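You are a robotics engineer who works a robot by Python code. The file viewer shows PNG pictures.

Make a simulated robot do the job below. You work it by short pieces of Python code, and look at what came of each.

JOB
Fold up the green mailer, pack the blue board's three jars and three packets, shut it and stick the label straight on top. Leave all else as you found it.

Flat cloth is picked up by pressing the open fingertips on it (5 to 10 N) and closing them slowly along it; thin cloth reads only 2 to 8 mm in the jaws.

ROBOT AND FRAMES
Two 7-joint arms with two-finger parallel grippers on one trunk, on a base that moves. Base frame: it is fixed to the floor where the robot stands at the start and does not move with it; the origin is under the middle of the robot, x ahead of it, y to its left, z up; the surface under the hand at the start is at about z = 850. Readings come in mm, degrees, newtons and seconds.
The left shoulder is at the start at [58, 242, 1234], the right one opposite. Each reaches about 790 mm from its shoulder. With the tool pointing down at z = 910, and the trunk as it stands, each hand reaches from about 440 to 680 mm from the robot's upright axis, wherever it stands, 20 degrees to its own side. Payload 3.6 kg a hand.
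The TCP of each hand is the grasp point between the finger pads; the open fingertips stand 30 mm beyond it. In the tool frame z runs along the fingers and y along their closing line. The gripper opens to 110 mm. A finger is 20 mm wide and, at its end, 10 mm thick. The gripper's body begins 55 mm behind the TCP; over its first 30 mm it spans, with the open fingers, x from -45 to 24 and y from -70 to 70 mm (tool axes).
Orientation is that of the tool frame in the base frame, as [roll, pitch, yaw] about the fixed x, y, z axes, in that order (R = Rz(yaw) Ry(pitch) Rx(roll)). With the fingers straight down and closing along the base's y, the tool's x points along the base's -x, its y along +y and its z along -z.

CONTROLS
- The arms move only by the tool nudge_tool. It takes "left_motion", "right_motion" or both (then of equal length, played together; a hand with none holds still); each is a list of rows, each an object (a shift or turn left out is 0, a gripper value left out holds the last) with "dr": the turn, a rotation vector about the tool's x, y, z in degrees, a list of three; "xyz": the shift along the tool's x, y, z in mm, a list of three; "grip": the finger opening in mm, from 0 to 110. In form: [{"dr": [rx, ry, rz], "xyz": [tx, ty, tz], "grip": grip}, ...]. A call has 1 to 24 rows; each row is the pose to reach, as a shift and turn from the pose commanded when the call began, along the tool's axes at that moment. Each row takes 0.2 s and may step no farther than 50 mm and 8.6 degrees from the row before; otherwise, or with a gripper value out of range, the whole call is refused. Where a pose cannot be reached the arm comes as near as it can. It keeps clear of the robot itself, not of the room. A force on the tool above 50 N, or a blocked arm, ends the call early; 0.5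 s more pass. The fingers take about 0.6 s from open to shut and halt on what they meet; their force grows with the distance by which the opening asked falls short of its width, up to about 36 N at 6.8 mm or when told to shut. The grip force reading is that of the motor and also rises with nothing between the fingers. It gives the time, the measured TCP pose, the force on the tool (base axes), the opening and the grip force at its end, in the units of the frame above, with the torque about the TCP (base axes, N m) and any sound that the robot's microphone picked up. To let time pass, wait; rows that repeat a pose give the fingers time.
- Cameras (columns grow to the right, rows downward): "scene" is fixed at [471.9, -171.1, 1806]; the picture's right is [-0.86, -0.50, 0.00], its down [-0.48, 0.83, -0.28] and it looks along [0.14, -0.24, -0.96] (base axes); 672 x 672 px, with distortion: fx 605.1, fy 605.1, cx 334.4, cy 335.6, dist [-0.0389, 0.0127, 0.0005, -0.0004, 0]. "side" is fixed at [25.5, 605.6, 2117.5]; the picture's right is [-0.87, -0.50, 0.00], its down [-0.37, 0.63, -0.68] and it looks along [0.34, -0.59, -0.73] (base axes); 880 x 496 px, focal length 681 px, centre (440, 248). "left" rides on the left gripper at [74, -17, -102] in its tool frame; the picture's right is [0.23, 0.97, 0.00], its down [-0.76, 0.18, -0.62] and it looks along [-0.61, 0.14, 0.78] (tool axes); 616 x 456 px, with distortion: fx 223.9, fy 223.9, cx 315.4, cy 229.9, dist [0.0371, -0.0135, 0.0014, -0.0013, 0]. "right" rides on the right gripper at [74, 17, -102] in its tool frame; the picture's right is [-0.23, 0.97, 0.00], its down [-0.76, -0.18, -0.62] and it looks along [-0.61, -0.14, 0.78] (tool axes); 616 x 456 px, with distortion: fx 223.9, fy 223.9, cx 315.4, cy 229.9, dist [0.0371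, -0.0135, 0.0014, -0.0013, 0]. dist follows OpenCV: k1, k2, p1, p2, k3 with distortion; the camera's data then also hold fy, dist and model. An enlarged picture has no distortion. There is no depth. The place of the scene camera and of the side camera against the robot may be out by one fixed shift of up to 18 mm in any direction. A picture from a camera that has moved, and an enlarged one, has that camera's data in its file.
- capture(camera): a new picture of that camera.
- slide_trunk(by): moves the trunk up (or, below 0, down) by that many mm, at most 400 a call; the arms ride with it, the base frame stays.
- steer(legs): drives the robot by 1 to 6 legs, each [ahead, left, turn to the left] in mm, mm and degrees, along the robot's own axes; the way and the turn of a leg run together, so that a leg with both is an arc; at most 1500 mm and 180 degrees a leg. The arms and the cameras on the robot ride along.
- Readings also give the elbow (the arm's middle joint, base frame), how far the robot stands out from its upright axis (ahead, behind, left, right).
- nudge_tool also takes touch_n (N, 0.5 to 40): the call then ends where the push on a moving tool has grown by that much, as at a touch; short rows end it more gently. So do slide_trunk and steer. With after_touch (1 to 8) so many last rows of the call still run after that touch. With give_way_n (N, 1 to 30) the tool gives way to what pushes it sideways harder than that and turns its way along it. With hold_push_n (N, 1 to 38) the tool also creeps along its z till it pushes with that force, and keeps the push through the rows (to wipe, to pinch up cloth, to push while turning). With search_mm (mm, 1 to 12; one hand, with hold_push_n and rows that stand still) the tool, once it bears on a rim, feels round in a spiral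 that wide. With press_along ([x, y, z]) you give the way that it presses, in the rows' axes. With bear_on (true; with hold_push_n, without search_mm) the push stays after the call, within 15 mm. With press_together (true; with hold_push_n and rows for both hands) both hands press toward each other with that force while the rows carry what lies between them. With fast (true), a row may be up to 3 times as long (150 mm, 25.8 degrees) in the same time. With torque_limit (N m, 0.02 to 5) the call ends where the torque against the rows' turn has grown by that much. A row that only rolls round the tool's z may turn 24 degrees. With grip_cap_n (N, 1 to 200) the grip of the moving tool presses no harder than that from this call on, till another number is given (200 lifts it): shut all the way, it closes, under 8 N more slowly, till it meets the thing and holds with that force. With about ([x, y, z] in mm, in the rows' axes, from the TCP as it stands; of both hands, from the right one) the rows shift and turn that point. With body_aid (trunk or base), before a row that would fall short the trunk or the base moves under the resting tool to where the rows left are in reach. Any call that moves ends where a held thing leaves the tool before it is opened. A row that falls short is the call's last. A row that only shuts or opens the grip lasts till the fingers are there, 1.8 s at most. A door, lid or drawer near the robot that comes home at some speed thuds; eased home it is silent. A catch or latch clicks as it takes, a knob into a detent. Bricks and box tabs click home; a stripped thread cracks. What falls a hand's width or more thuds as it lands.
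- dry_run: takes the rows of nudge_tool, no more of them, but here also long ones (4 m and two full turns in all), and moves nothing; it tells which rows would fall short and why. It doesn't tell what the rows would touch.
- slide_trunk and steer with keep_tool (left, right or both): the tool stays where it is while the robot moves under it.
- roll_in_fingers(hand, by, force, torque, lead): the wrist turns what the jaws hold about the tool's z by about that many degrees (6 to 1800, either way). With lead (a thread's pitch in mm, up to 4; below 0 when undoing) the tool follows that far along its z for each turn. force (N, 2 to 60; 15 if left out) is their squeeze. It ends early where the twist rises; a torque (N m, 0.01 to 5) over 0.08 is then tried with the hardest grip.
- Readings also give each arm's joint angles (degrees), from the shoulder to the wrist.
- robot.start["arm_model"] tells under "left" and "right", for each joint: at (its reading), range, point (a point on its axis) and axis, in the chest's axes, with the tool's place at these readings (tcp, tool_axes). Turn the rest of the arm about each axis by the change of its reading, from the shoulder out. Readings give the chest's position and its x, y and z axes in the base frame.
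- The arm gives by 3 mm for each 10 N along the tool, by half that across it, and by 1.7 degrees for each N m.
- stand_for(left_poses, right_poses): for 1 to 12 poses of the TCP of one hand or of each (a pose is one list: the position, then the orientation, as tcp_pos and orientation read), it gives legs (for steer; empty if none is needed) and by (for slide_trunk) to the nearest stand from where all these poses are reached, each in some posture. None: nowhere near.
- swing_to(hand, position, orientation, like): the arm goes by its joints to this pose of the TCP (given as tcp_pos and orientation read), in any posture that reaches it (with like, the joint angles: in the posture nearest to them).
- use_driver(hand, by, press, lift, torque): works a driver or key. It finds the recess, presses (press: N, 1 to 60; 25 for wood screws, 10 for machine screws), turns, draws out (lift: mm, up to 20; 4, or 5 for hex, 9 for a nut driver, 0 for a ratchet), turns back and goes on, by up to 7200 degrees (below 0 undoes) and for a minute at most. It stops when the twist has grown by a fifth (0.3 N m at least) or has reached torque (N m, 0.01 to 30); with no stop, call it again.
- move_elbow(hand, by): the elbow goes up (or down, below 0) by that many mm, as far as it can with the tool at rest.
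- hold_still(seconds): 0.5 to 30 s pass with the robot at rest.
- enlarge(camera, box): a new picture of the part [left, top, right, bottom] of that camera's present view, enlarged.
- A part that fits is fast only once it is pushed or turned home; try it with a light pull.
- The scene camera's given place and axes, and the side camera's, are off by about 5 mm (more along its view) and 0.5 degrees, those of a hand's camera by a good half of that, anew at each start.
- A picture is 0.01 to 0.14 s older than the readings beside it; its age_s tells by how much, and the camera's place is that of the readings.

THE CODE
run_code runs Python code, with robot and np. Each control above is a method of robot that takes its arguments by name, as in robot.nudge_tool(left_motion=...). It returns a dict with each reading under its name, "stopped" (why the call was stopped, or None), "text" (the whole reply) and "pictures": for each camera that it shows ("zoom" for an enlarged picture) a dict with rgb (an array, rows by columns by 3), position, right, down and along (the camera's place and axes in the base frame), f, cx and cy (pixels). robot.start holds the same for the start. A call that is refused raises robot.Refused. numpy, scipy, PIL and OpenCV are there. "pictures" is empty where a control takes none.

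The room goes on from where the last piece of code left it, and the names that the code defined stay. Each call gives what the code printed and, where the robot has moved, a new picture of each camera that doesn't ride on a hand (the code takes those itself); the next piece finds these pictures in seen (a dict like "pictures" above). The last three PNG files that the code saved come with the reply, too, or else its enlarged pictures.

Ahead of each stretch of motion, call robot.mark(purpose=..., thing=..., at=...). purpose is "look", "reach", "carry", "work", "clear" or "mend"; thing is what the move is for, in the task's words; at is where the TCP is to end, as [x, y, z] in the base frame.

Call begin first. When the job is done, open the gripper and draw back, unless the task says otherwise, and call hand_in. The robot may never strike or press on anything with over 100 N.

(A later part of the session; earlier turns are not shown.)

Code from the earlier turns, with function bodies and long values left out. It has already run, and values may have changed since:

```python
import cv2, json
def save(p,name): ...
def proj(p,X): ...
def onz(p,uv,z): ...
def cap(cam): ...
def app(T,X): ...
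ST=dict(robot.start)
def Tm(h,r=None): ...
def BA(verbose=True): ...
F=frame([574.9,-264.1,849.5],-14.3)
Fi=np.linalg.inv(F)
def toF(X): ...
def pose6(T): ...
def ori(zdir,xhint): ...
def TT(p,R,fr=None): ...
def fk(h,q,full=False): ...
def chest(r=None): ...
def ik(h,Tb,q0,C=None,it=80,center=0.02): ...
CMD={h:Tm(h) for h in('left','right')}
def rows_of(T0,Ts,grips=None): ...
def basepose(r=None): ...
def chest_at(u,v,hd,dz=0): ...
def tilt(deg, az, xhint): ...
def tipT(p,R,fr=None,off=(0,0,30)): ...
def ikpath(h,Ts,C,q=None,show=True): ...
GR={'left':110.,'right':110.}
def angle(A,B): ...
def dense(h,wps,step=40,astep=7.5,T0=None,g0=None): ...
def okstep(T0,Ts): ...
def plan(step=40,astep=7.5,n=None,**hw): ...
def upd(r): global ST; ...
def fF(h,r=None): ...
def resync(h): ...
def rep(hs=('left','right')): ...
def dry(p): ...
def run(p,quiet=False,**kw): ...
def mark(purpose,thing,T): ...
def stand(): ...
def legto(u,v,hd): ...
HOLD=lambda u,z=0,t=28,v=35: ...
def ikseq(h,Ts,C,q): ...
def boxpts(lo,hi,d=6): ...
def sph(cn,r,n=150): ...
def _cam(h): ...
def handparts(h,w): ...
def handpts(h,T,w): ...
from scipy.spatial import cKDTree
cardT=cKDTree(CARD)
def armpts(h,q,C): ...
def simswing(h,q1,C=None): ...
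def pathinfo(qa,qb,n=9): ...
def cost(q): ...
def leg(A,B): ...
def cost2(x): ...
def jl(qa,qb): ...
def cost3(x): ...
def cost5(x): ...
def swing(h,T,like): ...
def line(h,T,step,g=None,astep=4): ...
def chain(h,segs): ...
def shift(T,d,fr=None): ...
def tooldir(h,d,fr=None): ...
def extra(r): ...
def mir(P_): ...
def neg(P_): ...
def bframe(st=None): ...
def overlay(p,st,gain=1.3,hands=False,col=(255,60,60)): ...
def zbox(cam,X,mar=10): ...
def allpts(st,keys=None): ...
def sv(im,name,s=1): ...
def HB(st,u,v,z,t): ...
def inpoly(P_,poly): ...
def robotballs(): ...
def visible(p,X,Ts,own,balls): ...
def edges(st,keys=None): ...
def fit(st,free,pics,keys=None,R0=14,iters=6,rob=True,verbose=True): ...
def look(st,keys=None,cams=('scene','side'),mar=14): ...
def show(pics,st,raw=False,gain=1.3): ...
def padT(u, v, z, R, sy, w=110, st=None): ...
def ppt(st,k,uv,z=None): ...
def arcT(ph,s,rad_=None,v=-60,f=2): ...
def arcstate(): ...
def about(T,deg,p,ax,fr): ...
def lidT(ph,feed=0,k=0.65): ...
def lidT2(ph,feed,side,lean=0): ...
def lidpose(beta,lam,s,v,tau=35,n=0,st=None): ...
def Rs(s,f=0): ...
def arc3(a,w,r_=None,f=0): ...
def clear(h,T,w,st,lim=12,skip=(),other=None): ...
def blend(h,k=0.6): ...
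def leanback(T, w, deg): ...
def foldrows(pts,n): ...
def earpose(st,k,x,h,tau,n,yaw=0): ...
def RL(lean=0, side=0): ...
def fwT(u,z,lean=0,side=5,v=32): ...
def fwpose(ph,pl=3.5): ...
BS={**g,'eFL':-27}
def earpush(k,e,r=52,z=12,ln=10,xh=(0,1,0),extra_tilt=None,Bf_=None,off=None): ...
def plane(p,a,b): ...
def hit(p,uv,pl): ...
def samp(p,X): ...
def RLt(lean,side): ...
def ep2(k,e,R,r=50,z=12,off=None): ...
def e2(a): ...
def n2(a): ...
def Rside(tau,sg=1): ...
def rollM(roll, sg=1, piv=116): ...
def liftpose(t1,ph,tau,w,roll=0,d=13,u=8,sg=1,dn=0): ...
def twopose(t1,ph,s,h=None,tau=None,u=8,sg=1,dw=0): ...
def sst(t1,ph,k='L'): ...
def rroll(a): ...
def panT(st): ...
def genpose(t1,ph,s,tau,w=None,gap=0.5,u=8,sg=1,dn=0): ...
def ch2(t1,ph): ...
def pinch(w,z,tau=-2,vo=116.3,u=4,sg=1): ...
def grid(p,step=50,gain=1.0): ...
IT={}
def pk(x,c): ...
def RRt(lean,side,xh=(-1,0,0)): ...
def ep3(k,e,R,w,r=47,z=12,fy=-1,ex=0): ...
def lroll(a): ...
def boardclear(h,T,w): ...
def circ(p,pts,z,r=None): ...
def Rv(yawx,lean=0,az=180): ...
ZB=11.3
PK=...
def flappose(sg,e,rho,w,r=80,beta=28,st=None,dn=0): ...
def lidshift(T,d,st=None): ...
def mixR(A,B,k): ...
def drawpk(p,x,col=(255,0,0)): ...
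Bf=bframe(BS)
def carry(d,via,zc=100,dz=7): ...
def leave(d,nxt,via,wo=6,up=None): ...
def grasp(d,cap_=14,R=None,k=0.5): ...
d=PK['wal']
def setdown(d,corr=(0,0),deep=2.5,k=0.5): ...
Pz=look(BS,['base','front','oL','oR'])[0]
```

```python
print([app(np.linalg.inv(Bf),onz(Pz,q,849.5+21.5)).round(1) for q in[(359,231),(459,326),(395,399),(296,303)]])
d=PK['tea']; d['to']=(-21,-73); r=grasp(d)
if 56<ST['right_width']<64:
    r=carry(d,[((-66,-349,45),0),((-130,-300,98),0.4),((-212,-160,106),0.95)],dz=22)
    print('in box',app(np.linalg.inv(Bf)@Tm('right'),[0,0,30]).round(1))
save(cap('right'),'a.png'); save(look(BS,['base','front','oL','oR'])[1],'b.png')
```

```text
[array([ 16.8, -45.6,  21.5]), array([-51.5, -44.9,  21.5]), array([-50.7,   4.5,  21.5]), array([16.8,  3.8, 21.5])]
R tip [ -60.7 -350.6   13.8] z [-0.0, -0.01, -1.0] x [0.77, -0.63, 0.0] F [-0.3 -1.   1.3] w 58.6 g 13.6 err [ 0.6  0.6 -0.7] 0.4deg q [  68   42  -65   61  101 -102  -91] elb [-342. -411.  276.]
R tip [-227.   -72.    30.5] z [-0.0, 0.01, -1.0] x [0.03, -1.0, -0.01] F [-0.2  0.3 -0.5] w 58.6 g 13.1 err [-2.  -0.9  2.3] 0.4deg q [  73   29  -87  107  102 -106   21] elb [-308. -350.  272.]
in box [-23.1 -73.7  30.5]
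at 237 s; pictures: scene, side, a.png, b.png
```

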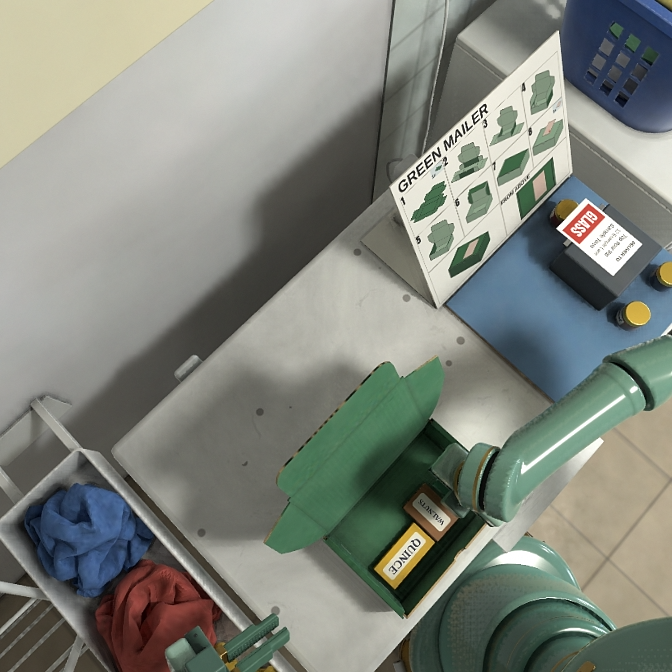

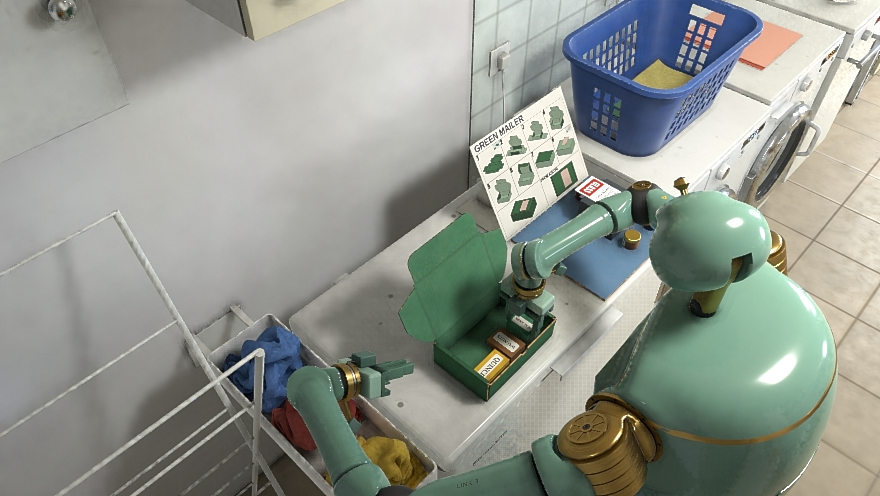

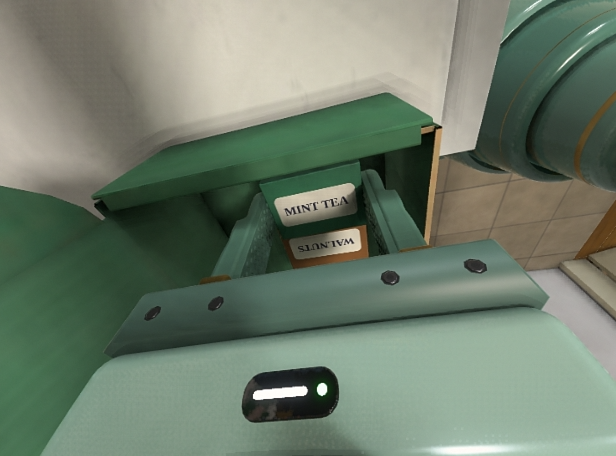

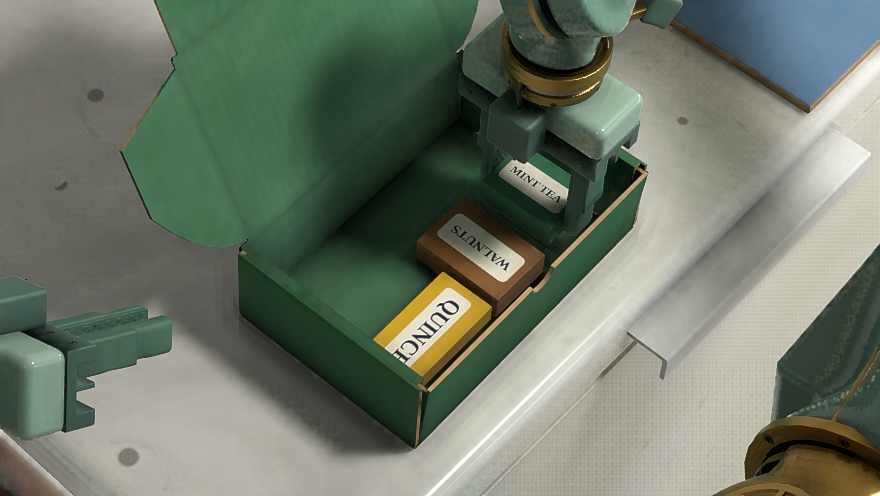

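```python
d=PK['tea']; setdown(d)
for k,to in(('j1',(44.5,60)),('j2',(44.5,0))): PK[k].update(lean=7,to=to,pre=42,op=16,w=44)
r=leave(d,PK['j1'],[((-230,-140,106),0.2),((-250,-360,106),0.8),((-252,-458,88),1)],wo=5)
def drawjar(p,c,im=None,r=20.3,z=48):
    im=p['rgb'].copy() if im is None else im; a=np.linspace(0,2*np.pi,40)
    for rr,zz in((r,z),(22,ZB)):
        uv=proj(p,app(F,np.c_[c[0]+rr*np.cos(a),c[1]+rr*np.sin(a),np.full(40,zz)])); cv2.polylines(im,[(uv*8).round().astype(np.int32)],True,(255,0,0),1,cv2.LINE_AA,3)
    return im
p_=cap('right'); sv(drawjar(p_,PK['j2']['p'],drawjar(p_,PK['j1']['p'])),'c.png',1.5); Pz=look(BS,['base','front','oL','oR'])[0]; save(Pz,'b.png')
```

```text
>> stopped in row 7 (right hand): the force on the tool changed by as much as was asked; the commanded pose now lies on the row's line, as far along as the tool got
R tip [-224.1  -69.9    7.1] z [-0.0, 0.01, -1.0] x [0.02, -1.0, -0.01] F [ 2.  -0.3  1.3] w 58.6 g 13.3 err [ 0.3 -0.   0.4] 0.0deg q [  71   29  -88  104   98 -104   19] elb [-308. -347.  260.]
in box [-20.1 -71.7   7.1]
R tip [-247.7 -474.    65.4] z [0.12, -0.01, -0.99] x [-0.99, -0.01, -0.12] F [-0.2 -0.   0.8] w 59.9 g 0.0 err [ 1.8 -3.   1.4] 0.5deg q [ 74  91 -86 109 103 -78  44] elb [-541. -546.  375.]
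at 244 s; pictures: scene, side, c.png, b.png
```

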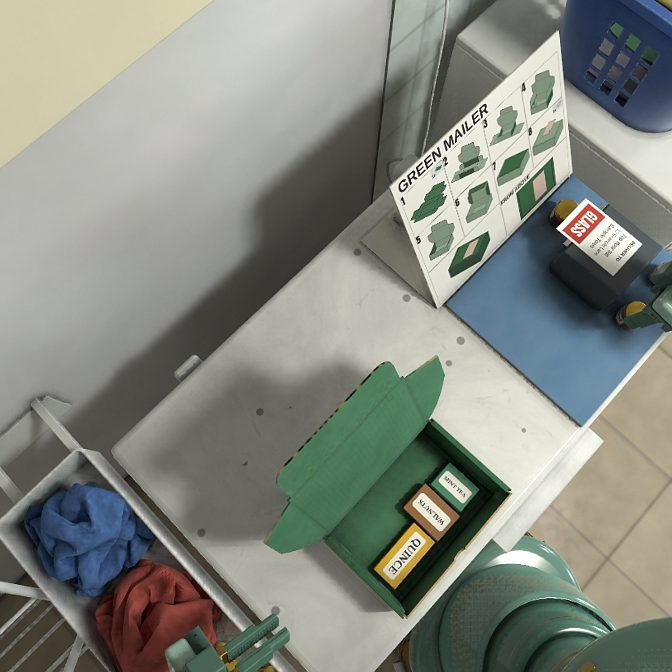

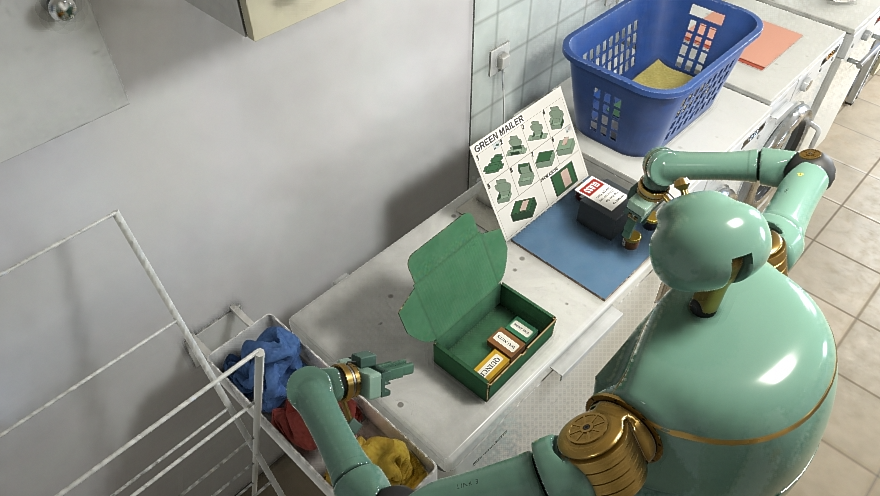

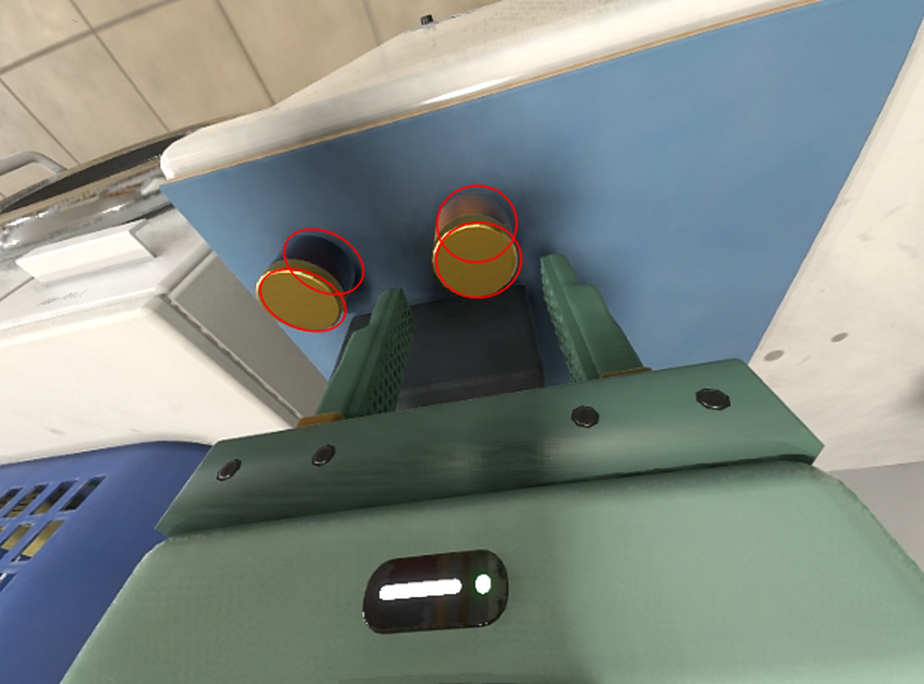

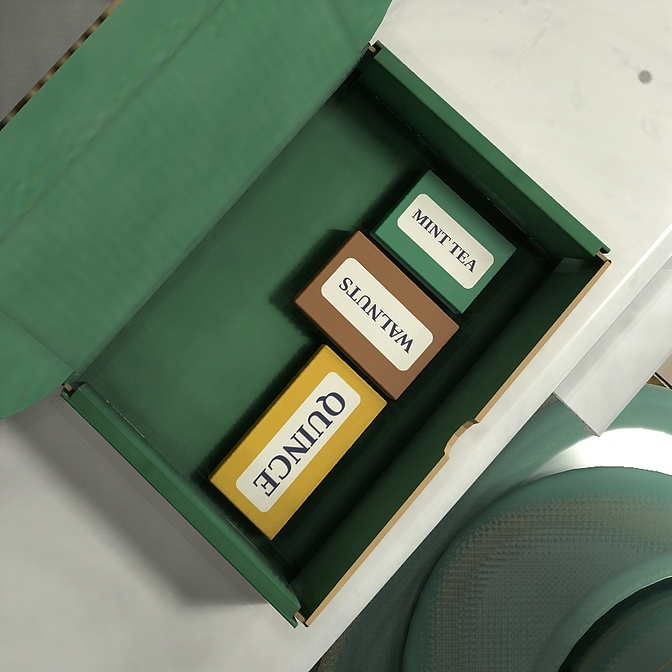

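```python
d=PK['j1']; d['p']=(-248.3,-470.8); d['to']=(45.5,60); d['fr']=8; r=grasp(d,16)
if 37<ST['right_width']<48:
    r=carry(d,[((-249,-468,58),0),((-240,-400,108),0.2),((-200,-130,118),0.8)],dz=24)
    print('in box',app(np.linalg.inv(Bf)@Tm('right'),[0,0,30]).round(1))
save(cap('right'),'a.png'); save(look(BS,['base','front','oL','oR'])[1],'b.png')
```

```text
R tip [-246.6 -470.9   22.2] z [0.13, -0.0, -0.99] x [-0.99, -0.0, -0.13] F [-0.2 -1.   1.9] w 40.4 g 13.0 err [ 1.6 -0.   0.2] 0.3deg q [ 69  88 -89 106  97 -69  43] elb [-528. -542.  364.]
R tip [-163.    63.6   38.7] z [0.12, 0.01, -0.99] x [-0.99, -0.02, -0.12] F [ 0.4 -0.2 -1.2] w 40.0 g 14.6 err [-0.8 -0.1  1. ] 0.4deg q [ 81   4 -92  79  99 -98 108] elb [-273. -214.  296.]
in box [44.7 60.1 38.7]
at 251 s; pictures: scene, side, a.png, b.png
```

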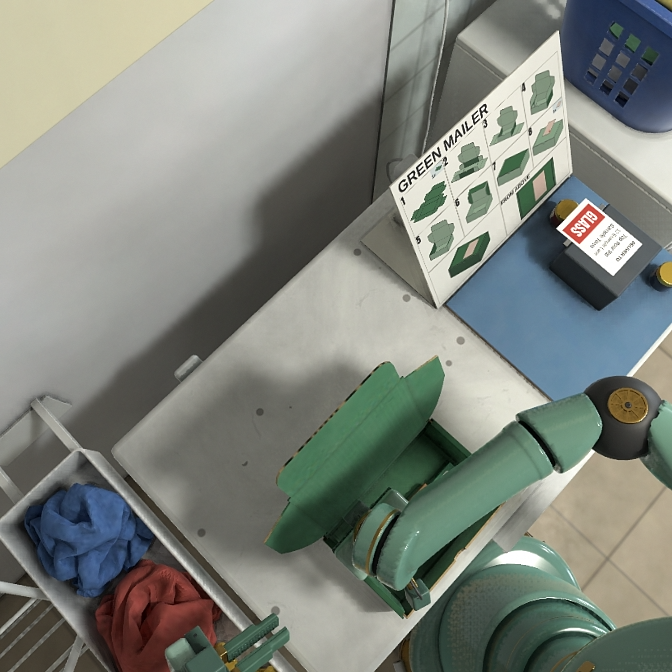

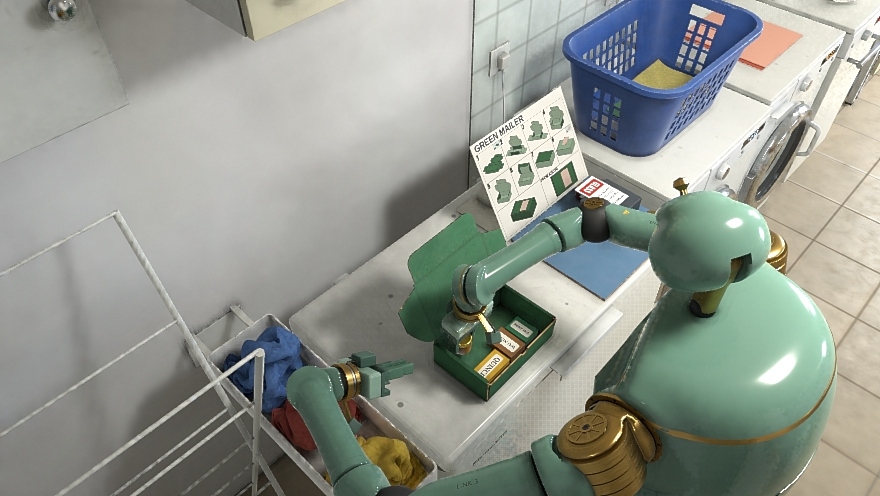

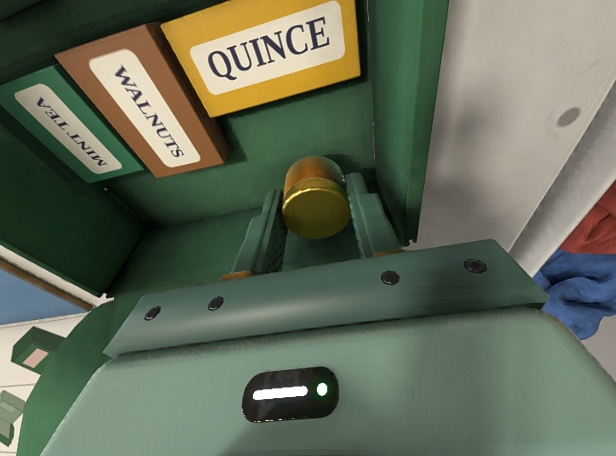

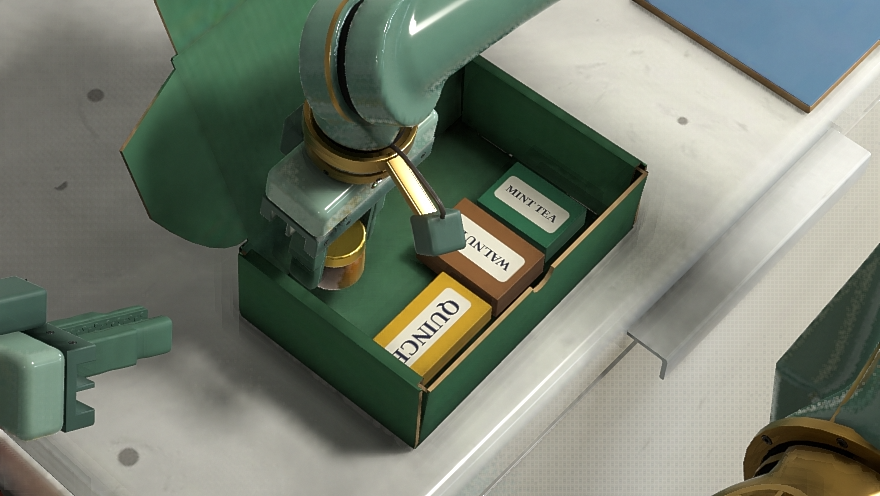

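```python
d=PK['j1']; setdown(d)
PK['j2'].update(p=(-246.5,-564),w=41,op=18,to=(47,0),fr=8)
r=leave(d,PK['j2'],[((-190,-40,108),0.2),((-245,-400,112),0.7),((-250,-545,90),1)],wo=8)
p_=cap('right'); sv(drawjar(p_,PK['j2']['p']),'c.png',1.5); Pz=look(BS,['base','front','oL','oR'])[0]; save(Pz,'b.png')
```

```text
>> stopped in row 8 (right hand): the force on the tool changed by as much as was asked; the commanded pose now lies on the row's line, as far along as the tool got
R tip [-161.5   64.    16.9] z [0.12, 0.01, -0.99] x [-0.99, -0.02, -0.12] F [ 0.9  0.4 -1.4] w 40.0 g 14.5 err [ 0.2  0.1 -0.4] 0.0deg q [ 78   3 -93  77  95 -96 106] elb [-277. -210.  281.]
in box [46.3 60.4 16.9]
R tip [-247.1 -565.    67.4] z [0.12, -0.0, -0.99] x [-0.99, -0.0, -0.12] F [-0.3  0.9  0.3] w 58.4 g 0.1 err [-0.6 -0.9  3.4] 0.2deg q [ 74  93 -86  92 111 -76  23] elb [-550. -544.  379.]
at 259 s; pictures: scene, side, c.png, b.png
```

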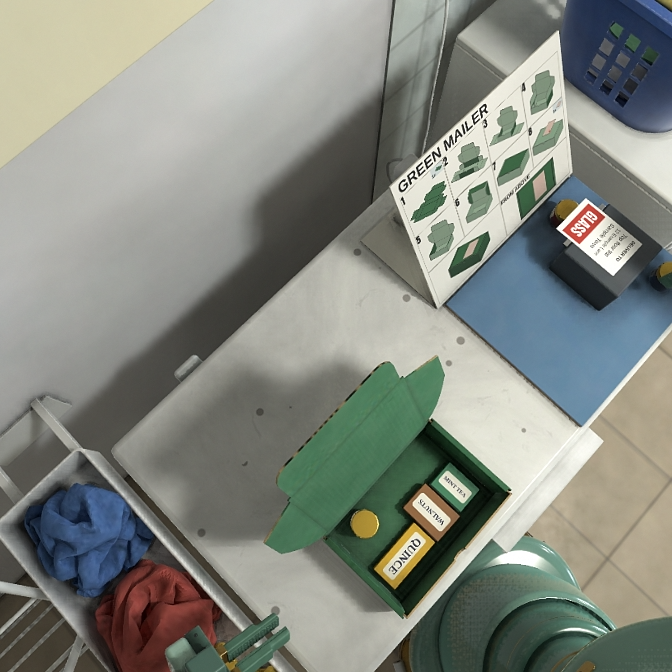

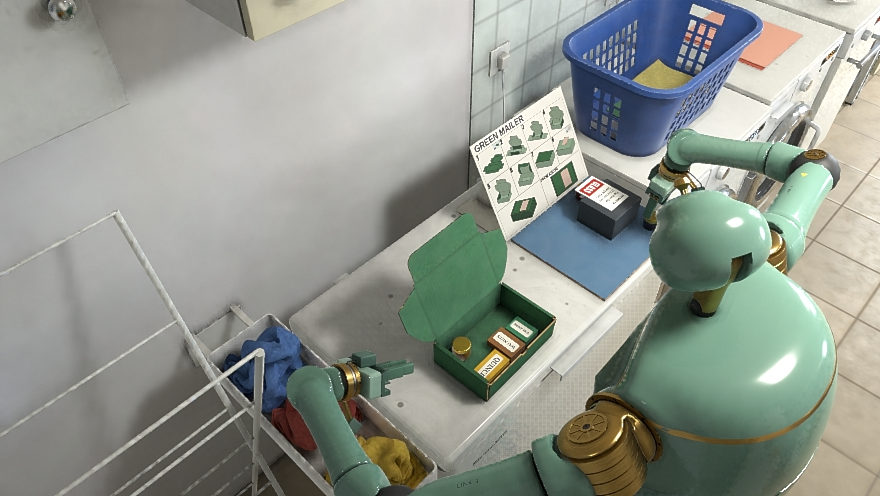

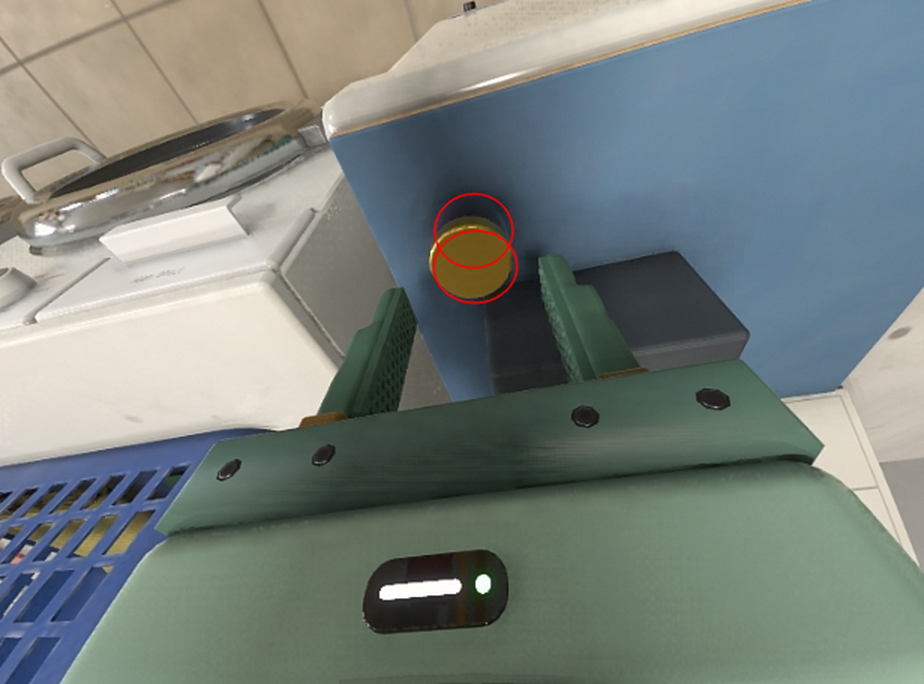

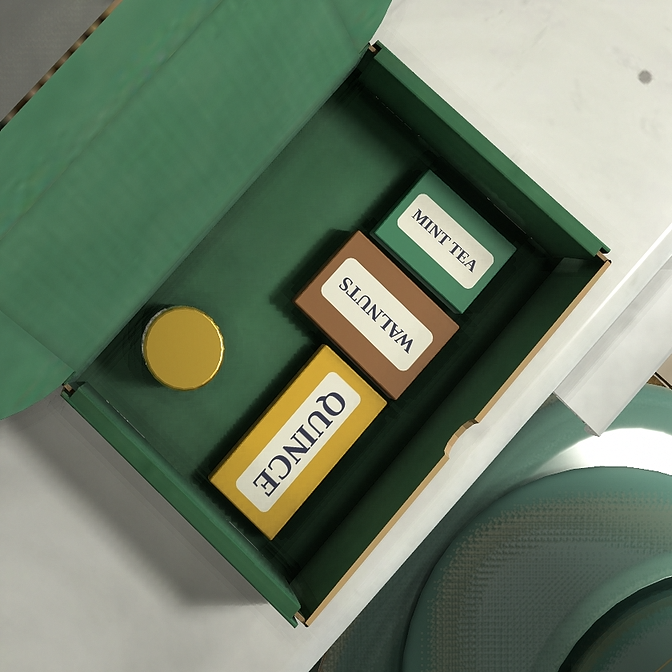

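```python
print('j1 in box',app(np.linalg.inv(Bf),onz(Pz,(184,347),849.5+40)).round(1))
d=PK['j2']; d['p']=(-247,-565); r=grasp(d,16)
if 37<ST['right_width']<48:
    r=carry(d,[((-250,-560,60),0),((-252,-480,112),0.2),((-205,-170,118),0.8)],dz=24)
    print('in box',app(np.linalg.inv(Bf)@Tm('right'),[0,0,30]).round(1))
save(cap('right'),'a.png')
# poses to come, for the choice of trunk height
def ps(T): return [float(v) for v in pose6(T)]
Rj3=Rv(198,3); Tj3=tipT([-55,-533,22],Rj3); Tj3b=tipT([-38,-530,50],Rj3); print(Rj3.round(2))
Tlab=tipT([-77.5,-488,85.5],ori([0,-1,0],[-1,0,0])); Tlab2=tipT([-77.5,-488,85.5],ori([0,-1,0],[1,0,0]))
Tput=tipT([-44,-40,84],ori([0,1,0],[1,0,0]),Bf); Tput2=tipT([-44,-40,84],ori([0,1,0],[-1,0,0]),Bf)
for nm,Ts in[('j3',[Tj3,Tj3b]),('lab',[Tlab,Tput]),('lab2',[Tlab2,Tput2]),('all',[Tj3,Tj3b,Tlab,Tput])]:
    print(nm,robot.stand_for(right_poses=[ps(T) for T in Ts])['text'])
```

```text
j1 in box [45.1 59.3 40. ]
R tip [-246.6 -566.    22.1] z [0.12, -0.0, -0.99] x [-0.99, -0.0, -0.12] F [-0.4 -1.2  1. ] w 39.7 g 13.0 err [ 0.5 -0.8  0.1] 0.4deg q [ 70  89 -89  89 108 -67  20] elb [-533. -543.  371.]
R tip [-157.5    4.1   39.2] z [0.12, 0.01, -0.99] x [-0.99, -0.03, -0.12] F [ 0.5 -0.5 -0.2] w 39.6 g 12.9 err [1.5 0.4 1.5] 0.2deg q [ 80  14 -92  88  98 -99 107] elb [-274. -271.  296.]
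in box [48.6  0.5 39.2]
[[-0.9 -0.3  0.1]
 [-0.3  0.9 -0. ]
 [-0.1 -0.  -1. ]]
j3 legs: [[0.0, -150.0, 0.0]]
by: -200.0
lab legs: []
by: -200.0
lab2 legs: []
by: -200.0
all legs: [[0.0, -150.0, 0.0]]
by: -200.0
at 267 s; pictures: scene, side, a.png
```

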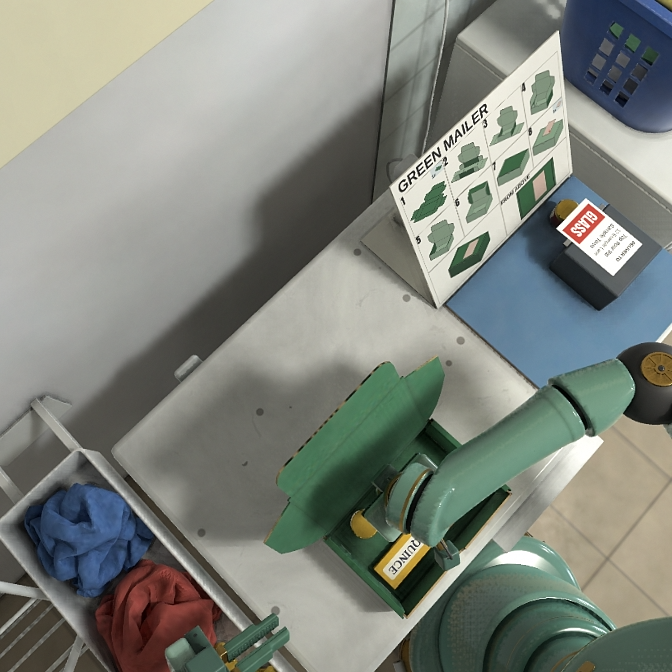

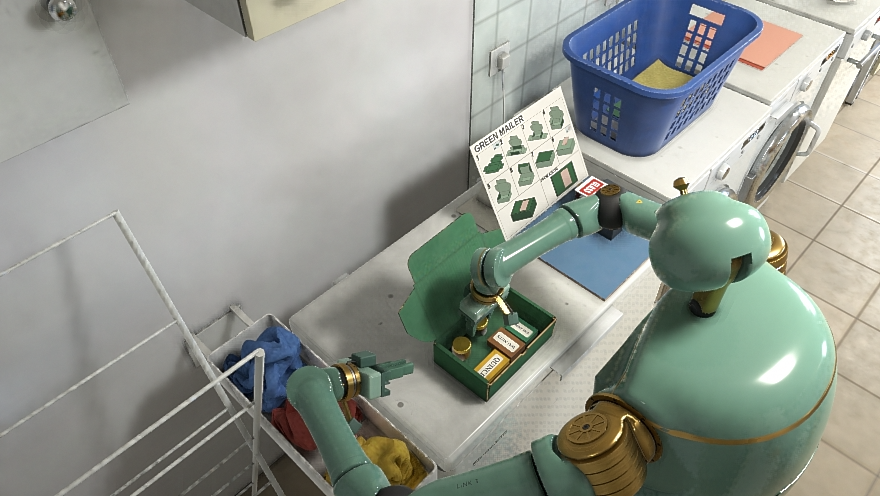

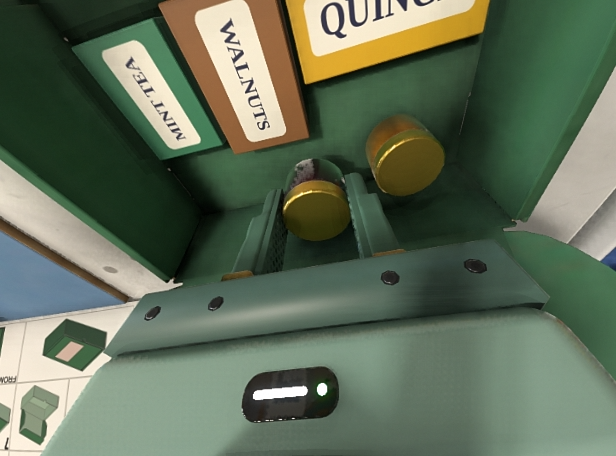

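```python
d=PK['j2']; setdown(d); leave(d,None,None,wo=8); rep(['right'])
for k in('C_rel','C','CB','C_'):
    M=globals()[k]; print(k,(Fi@M)[:3,3].round() if k!='C_rel' else M[:3,3].round(),'pitch %.1f'%np.degrees(np.arcsin(-M[2,0])))
M=Fi@chest(); print('now',M[:3,3].round(),'pitch %.1f'%np.degrees(np.arcsin(-M[2,0])), ST['trunk travel left (down, up)'],stand(),ST['stands out'])
print(robot.start['chest position'],robot.start['chest axes'],robot.start['trunk travel left (down, up)'])
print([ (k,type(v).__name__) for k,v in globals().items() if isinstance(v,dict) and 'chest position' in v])
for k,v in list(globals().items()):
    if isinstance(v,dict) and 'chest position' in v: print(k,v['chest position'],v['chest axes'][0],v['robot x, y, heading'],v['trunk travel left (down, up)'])
```

```text
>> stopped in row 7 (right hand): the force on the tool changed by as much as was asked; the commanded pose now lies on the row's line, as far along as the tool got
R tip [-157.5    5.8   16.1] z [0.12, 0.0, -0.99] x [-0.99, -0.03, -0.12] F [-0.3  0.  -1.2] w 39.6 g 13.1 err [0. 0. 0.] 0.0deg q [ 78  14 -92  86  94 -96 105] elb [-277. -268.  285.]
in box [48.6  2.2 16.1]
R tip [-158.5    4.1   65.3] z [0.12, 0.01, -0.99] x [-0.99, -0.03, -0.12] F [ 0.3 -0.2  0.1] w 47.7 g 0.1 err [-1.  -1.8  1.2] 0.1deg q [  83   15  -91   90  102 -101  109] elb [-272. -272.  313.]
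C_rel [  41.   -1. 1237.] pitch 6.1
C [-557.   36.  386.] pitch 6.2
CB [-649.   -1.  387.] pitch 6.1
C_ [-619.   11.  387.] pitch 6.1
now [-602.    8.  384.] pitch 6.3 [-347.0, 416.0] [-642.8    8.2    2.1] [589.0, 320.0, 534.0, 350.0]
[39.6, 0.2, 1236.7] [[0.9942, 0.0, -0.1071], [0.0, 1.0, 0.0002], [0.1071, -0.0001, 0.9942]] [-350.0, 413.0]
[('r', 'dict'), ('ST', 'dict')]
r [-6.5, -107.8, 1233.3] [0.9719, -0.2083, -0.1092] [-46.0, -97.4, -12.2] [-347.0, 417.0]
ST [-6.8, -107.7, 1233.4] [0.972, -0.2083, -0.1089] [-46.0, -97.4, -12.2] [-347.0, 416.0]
at 270 s; pictures: scene, side
```

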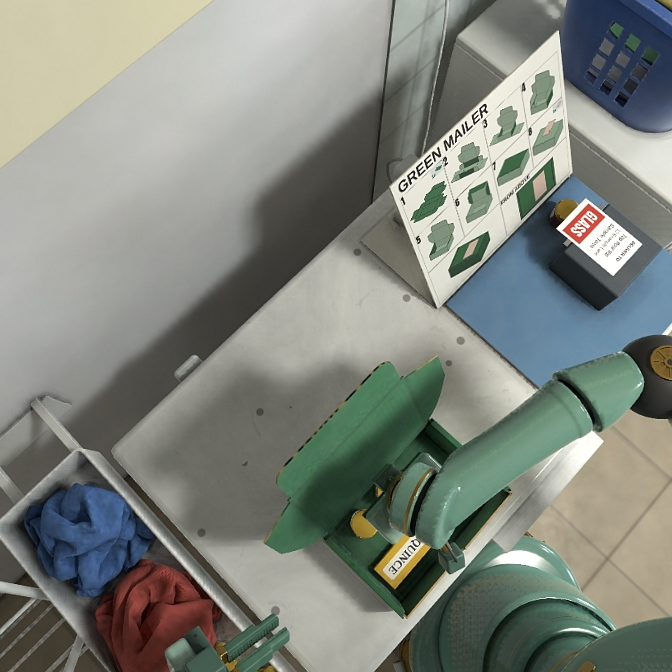

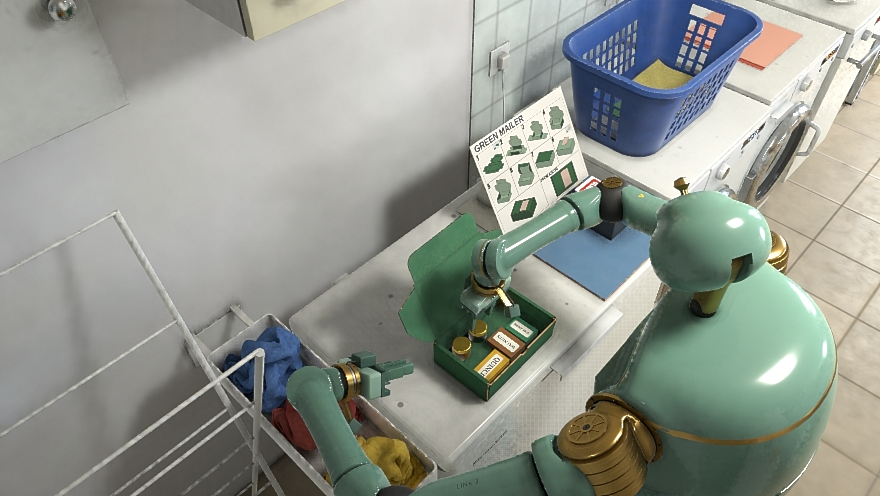

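```python
for u_ in(-200,-150,-120,-100,-85,-70,-55,-40):
    T=tipT([u_,-533,22],Rv(198,0)); print(u_,robot.stand_for(right_poses=[ps(T)])['text'].replace('\n',' '))
for T in(Tj3,Tj3b):
    print(robot.dry_run(right_motion=rows_of(CMD['right'],[shift(CMD['right'],[0,0,60]),T],[None,None]))['text'])
```

```text
-200 legs: [] by: -100.0
-150 legs: [] by: -200.0
-120 legs: [[0.0, -75.0, 0.0]] by: -100.0
-100 legs: [[0.0, -75.0, 0.0]] by: -200.0
-85 legs: [[0.0, -75.0, 0.0]] by: -200.0
-70 legs: [[0.0, -75.0, 0.0]] by: -200.0
-55 legs: [[0.0, -150.0, 0.0]] by: -200.0
-40 legs: [[0.0, -150.0, 0.0]] by: -200.0
right hand would fall short: row 2 (row 2: the arm is stretched; short by 6.0 mm and 0.0 degrees; the last pose is in reach with the trunk moved by -150.0 mm; with body_aid the robot looks for a place from which the rows are in reach)
right hand would fall short: row 2 (row 2: the arm is stretched; short by 15.0 mm and 0.0 degrees; the last pose is in reach with the trunk moved by -50.0 mm; with body_aid the robot looks for a place from which the rows are in reach)
at 270 s; pictures: scene, side
```

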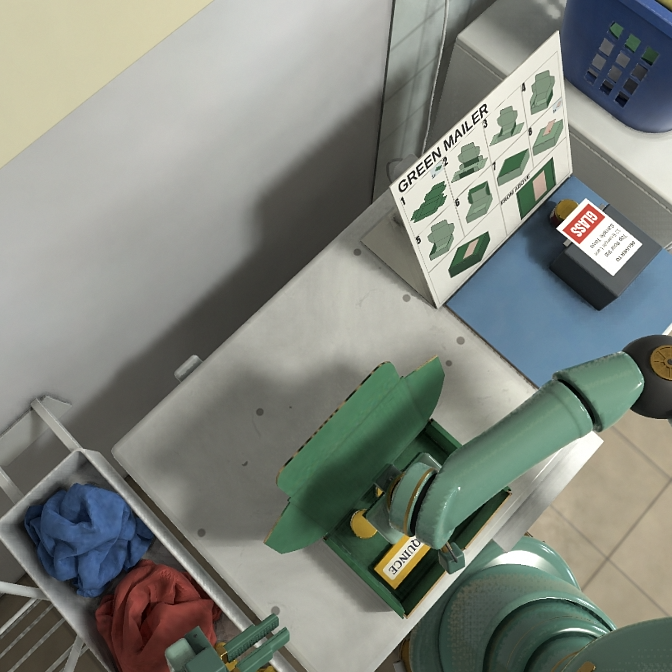

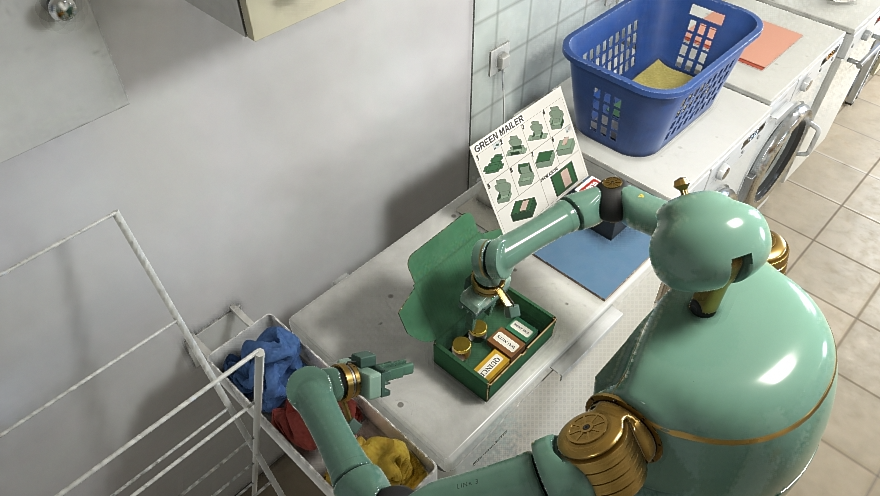

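```python
blend('right',0.5)
R0=(Fi@CMD['right'])[:3,:3]; Rj3=Rv(198,2)
Tw=tipT([-110,-440,128],mixR(R0,Rj3,0.9))
W=[(shift(CMD['right'],[-4,-4,25]),48),(tipT([-188,-70,116],mixR(R0,Rj3,0.1)),50),(tipT([-180,-270,124],mixR(R0,Rj3,0.5)),54),(Tw,57)]
pl=plan(step=34,astep=7,right=W)
print([clear('right',*x,BS,lim=10) for x in pl['right']])
mark('reach','third jar',Tw); r=run(pl)
r=robot.slide_trunk(by=-150,keep_tool='both'); upd(r); extra(r); rep()
M=Fi@chest(); print('chest',M[:3,3].round(),'pitch %.1f'%np.degrees(np.arcsin(-M[2,0])), ST['trunk travel left (down, up)'])
p_=cap('right'); sv(drawjar(p_,(-57.7,-533.3)),'c.png',1.5)
```

```text
[[], [], [], [], [], [], [], [], [], [], [], [], [], [], []]
R tip [-112.1 -440.3  125.3] z [0.04, 0.01, -1.0] x [-0.96, -0.28, -0.04] F [ 1.   0.4 -0.4] w 55.7 g 0.1 err [-2.  -0.5 -2.7] 0.4deg q [  83   64  -77   79  117 -106   33] elb [-403. -496.  351.]
  >> left hand out of reach, approached as far as the arm can: row 1
L tip [-171.7  225.8  137.3] z [-0.19, -0.89, -0.42] x [-0.4, 0.46, -0.79] F [ 0.1 -0.7  0.6] w 12.2 g 0.1 err [-0.2 -0.1 -0.2] 0.3deg q [  59   51  -30   93  164 -113    0] elb [-392.  492.  132.]
R tip [-110.2 -440.1  126.2] z [0.04, 0.0, -1.0] x [-0.96, -0.28, -0.04] F [ 0.5 -0.5 -0.1] w 55.7 g 0.0 err [-0.1 -0.1 -1.8] 0.1deg q [ 104   70  -76   88  136 -130   51] elb [-392. -510.  270.]
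chest [-562.   10.  263.] pitch 12.9 [-225.0, 538.0]
at 276 s; pictures: scene, side, c.png
```

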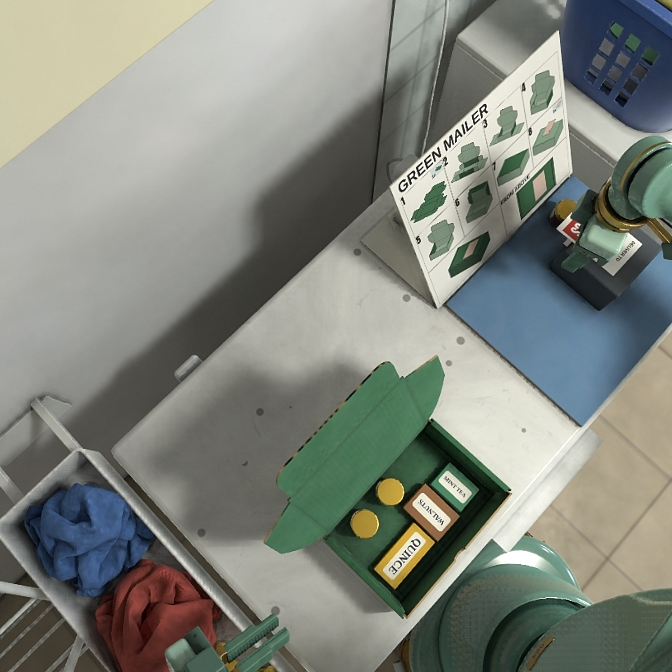

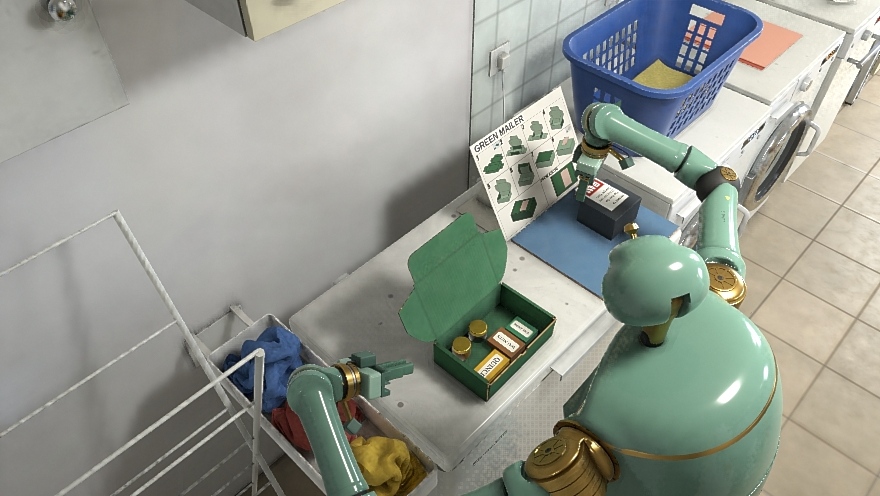

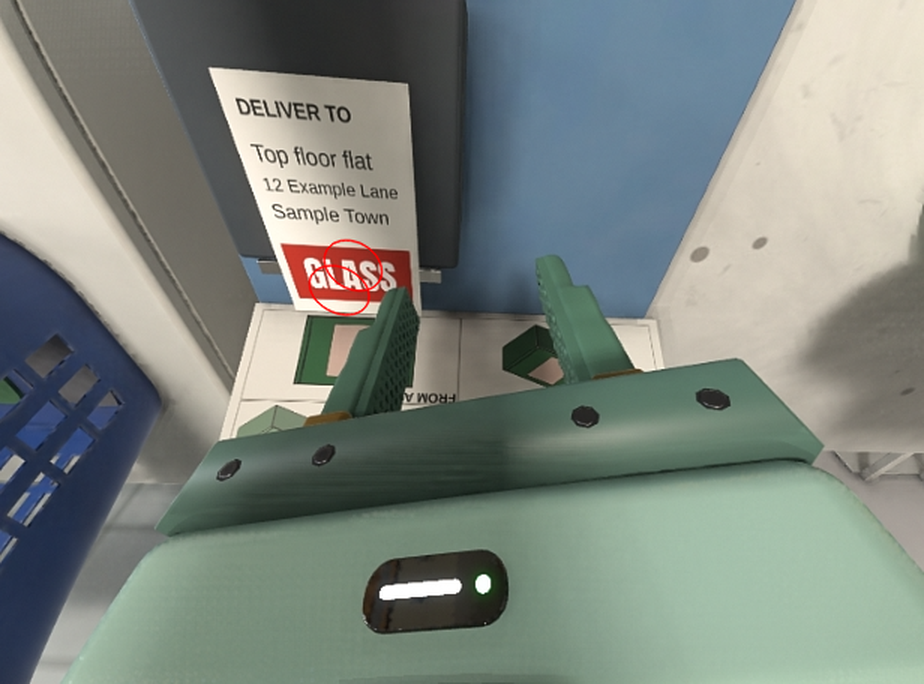

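```python
LABP=cap('right'); resync('left'); blend('right',0.5)
xs,ys=np.meshgrid(np.arange(-180,-65.5,1.5),np.arange(-546,-469,1.5)); LB=np.c_[xs.ravel(),ys.ravel(),np.full(xs.size,85.3)]
xs,ys=np.meshgrid(np.arange(-207,-89,2),np.arange(-564,-446,2)); DS=np.c_[xs.ravel(),ys.ravel(),np.full(xs.size,84)]
LBt,DSt=cKDTree(LB),cKDTree(DS)
def labclear(T,w,h='right'):
    X=toF(handpts(h,T,w)); return 'label %.1f disp %.1f card %.0f'%(LBt.query(X)[0].min(),DSt.query(X)[0].min(),cardT.query(X)[0].min())
c3=np.array([-57.6,-533.6])
for yx in(170,162,155):
    for off in(2,4):
        R=Rv(yx,0); p=c3-off*R[:2,0]; T=tipT([*p,22],R); print(yx,off,'open',labclear(T,56),'| shut',labclear(T,40))
Z=zbox('side',app(F,np.array([[-20,-490,10],[-20,-560,50],[-85,-490,10],[-85,-560,86]])),3); sv(drawjar(Z,c3),'a.png',1)
Z=zbox('scene',app(F,np.array([[-20,-490,10],[-20,-560,50],[-85,-490,10],[-85,-560,86]])),3); sv(drawjar(Z,c3),'b.png',1)
```

```text
170 2 open label 5.5 disp 19.6 card 36 | shut label 4.2 disp 19.7 card 38
170 4 open label 7.5 disp 21.6 card 35 | shut label 6.1 disp 21.6 card 36
162 2 open label 9.5 disp 14.4 card 32 | shut label 4.3 disp 15.3 card 34
162 4 open label 11.4 disp 16.4 card 31 | shut label 4.9 disp 17.0 card 33
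155 2 open label 9.7 disp 9.5 card 29 | shut label 2.6 disp 11.9 card 32
155 4 open label 10.5 disp 11.5 card 27 | shut label 3.4 disp 13.5 card 30
at 276 s; pictures: a.png, b.png
```

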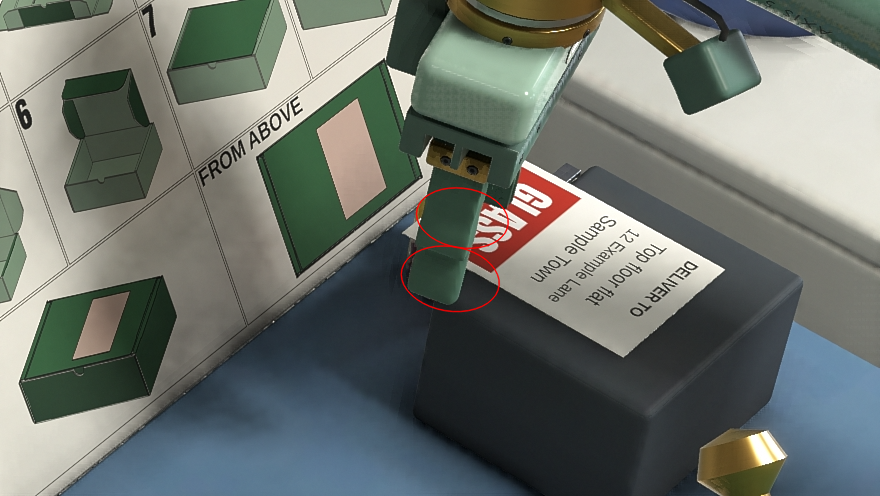

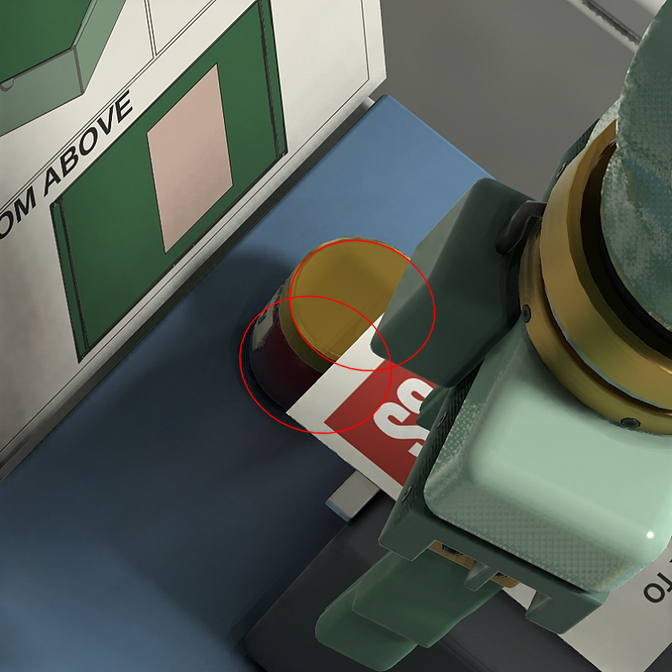

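```python
R=Rv(167,0); p=c3-4*R[:2,0]
PK['j3']=d=dict(name='third jar',p=p,yx=167,w=41,z=26,to=(41,-60),yto=180,fr=8)
R0=(Fi@CMD['right'])[:3,:3]
W=[(tipT([-66,-505,126],mixR(R0,R,0.8)),56),(tipT([p[0]+3,p[1]+1,100],R),56),(tipT([p[0]+2,p[1],56],R),56)]
pl=plan(step=20,astep=6,right=W); print([labclear(*x) for x in pl['right']]); dry(pl)
mark('reach','third jar',W[-1][0]); r=run(pl)
sv(drawjar(cap('right'),c3),'c.png',1.5)
Z=zbox('side',app(F,np.array([[-20,-490,10],[-20,-570,50],[-85,-490,10],[-85,-570,86]])),3); sv(drawjar(Z,c3),'a.png',1)
Z=zbox('scene',app(F,np.array([[-20,-490,10],[-20,-570,50],[-85,-490,10],[-85,-570,86]])),3); sv(drawjar(Z,c3),'b.png',1)
```

```text
['label 41.6 disp 42.9 card 125', 'label 41.4 disp 42.7 card 118', 'label 41.1 disp 42.5 card 113', 'label 40.7 disp 43.0 card 102', 'label 36.9 disp 41.1 card 90', 'label 25.4 disp 32.8 card 76', 'label 14.7 disp 24.6 card 66', 'label 11.7 disp 22.4 card 58', 'label 10.9 disp 21.7 card 48']
dry(9 rows): every row is in reach
R tip [ -50.9 -534.9   56.9] z [-0.0, -0.01, -1.0] x [-0.98, 0.22, -0.0] F [0.2 0.3 0. ] w 55.7 g 0.0 err [ 0.8 -0.2  0.9] 0.5deg q [  98   58  -75   50  121 -119   46] elb [-333. -471.  249.]
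at 278 s; pictures: scene, side, c.png, a.png, b.png
```

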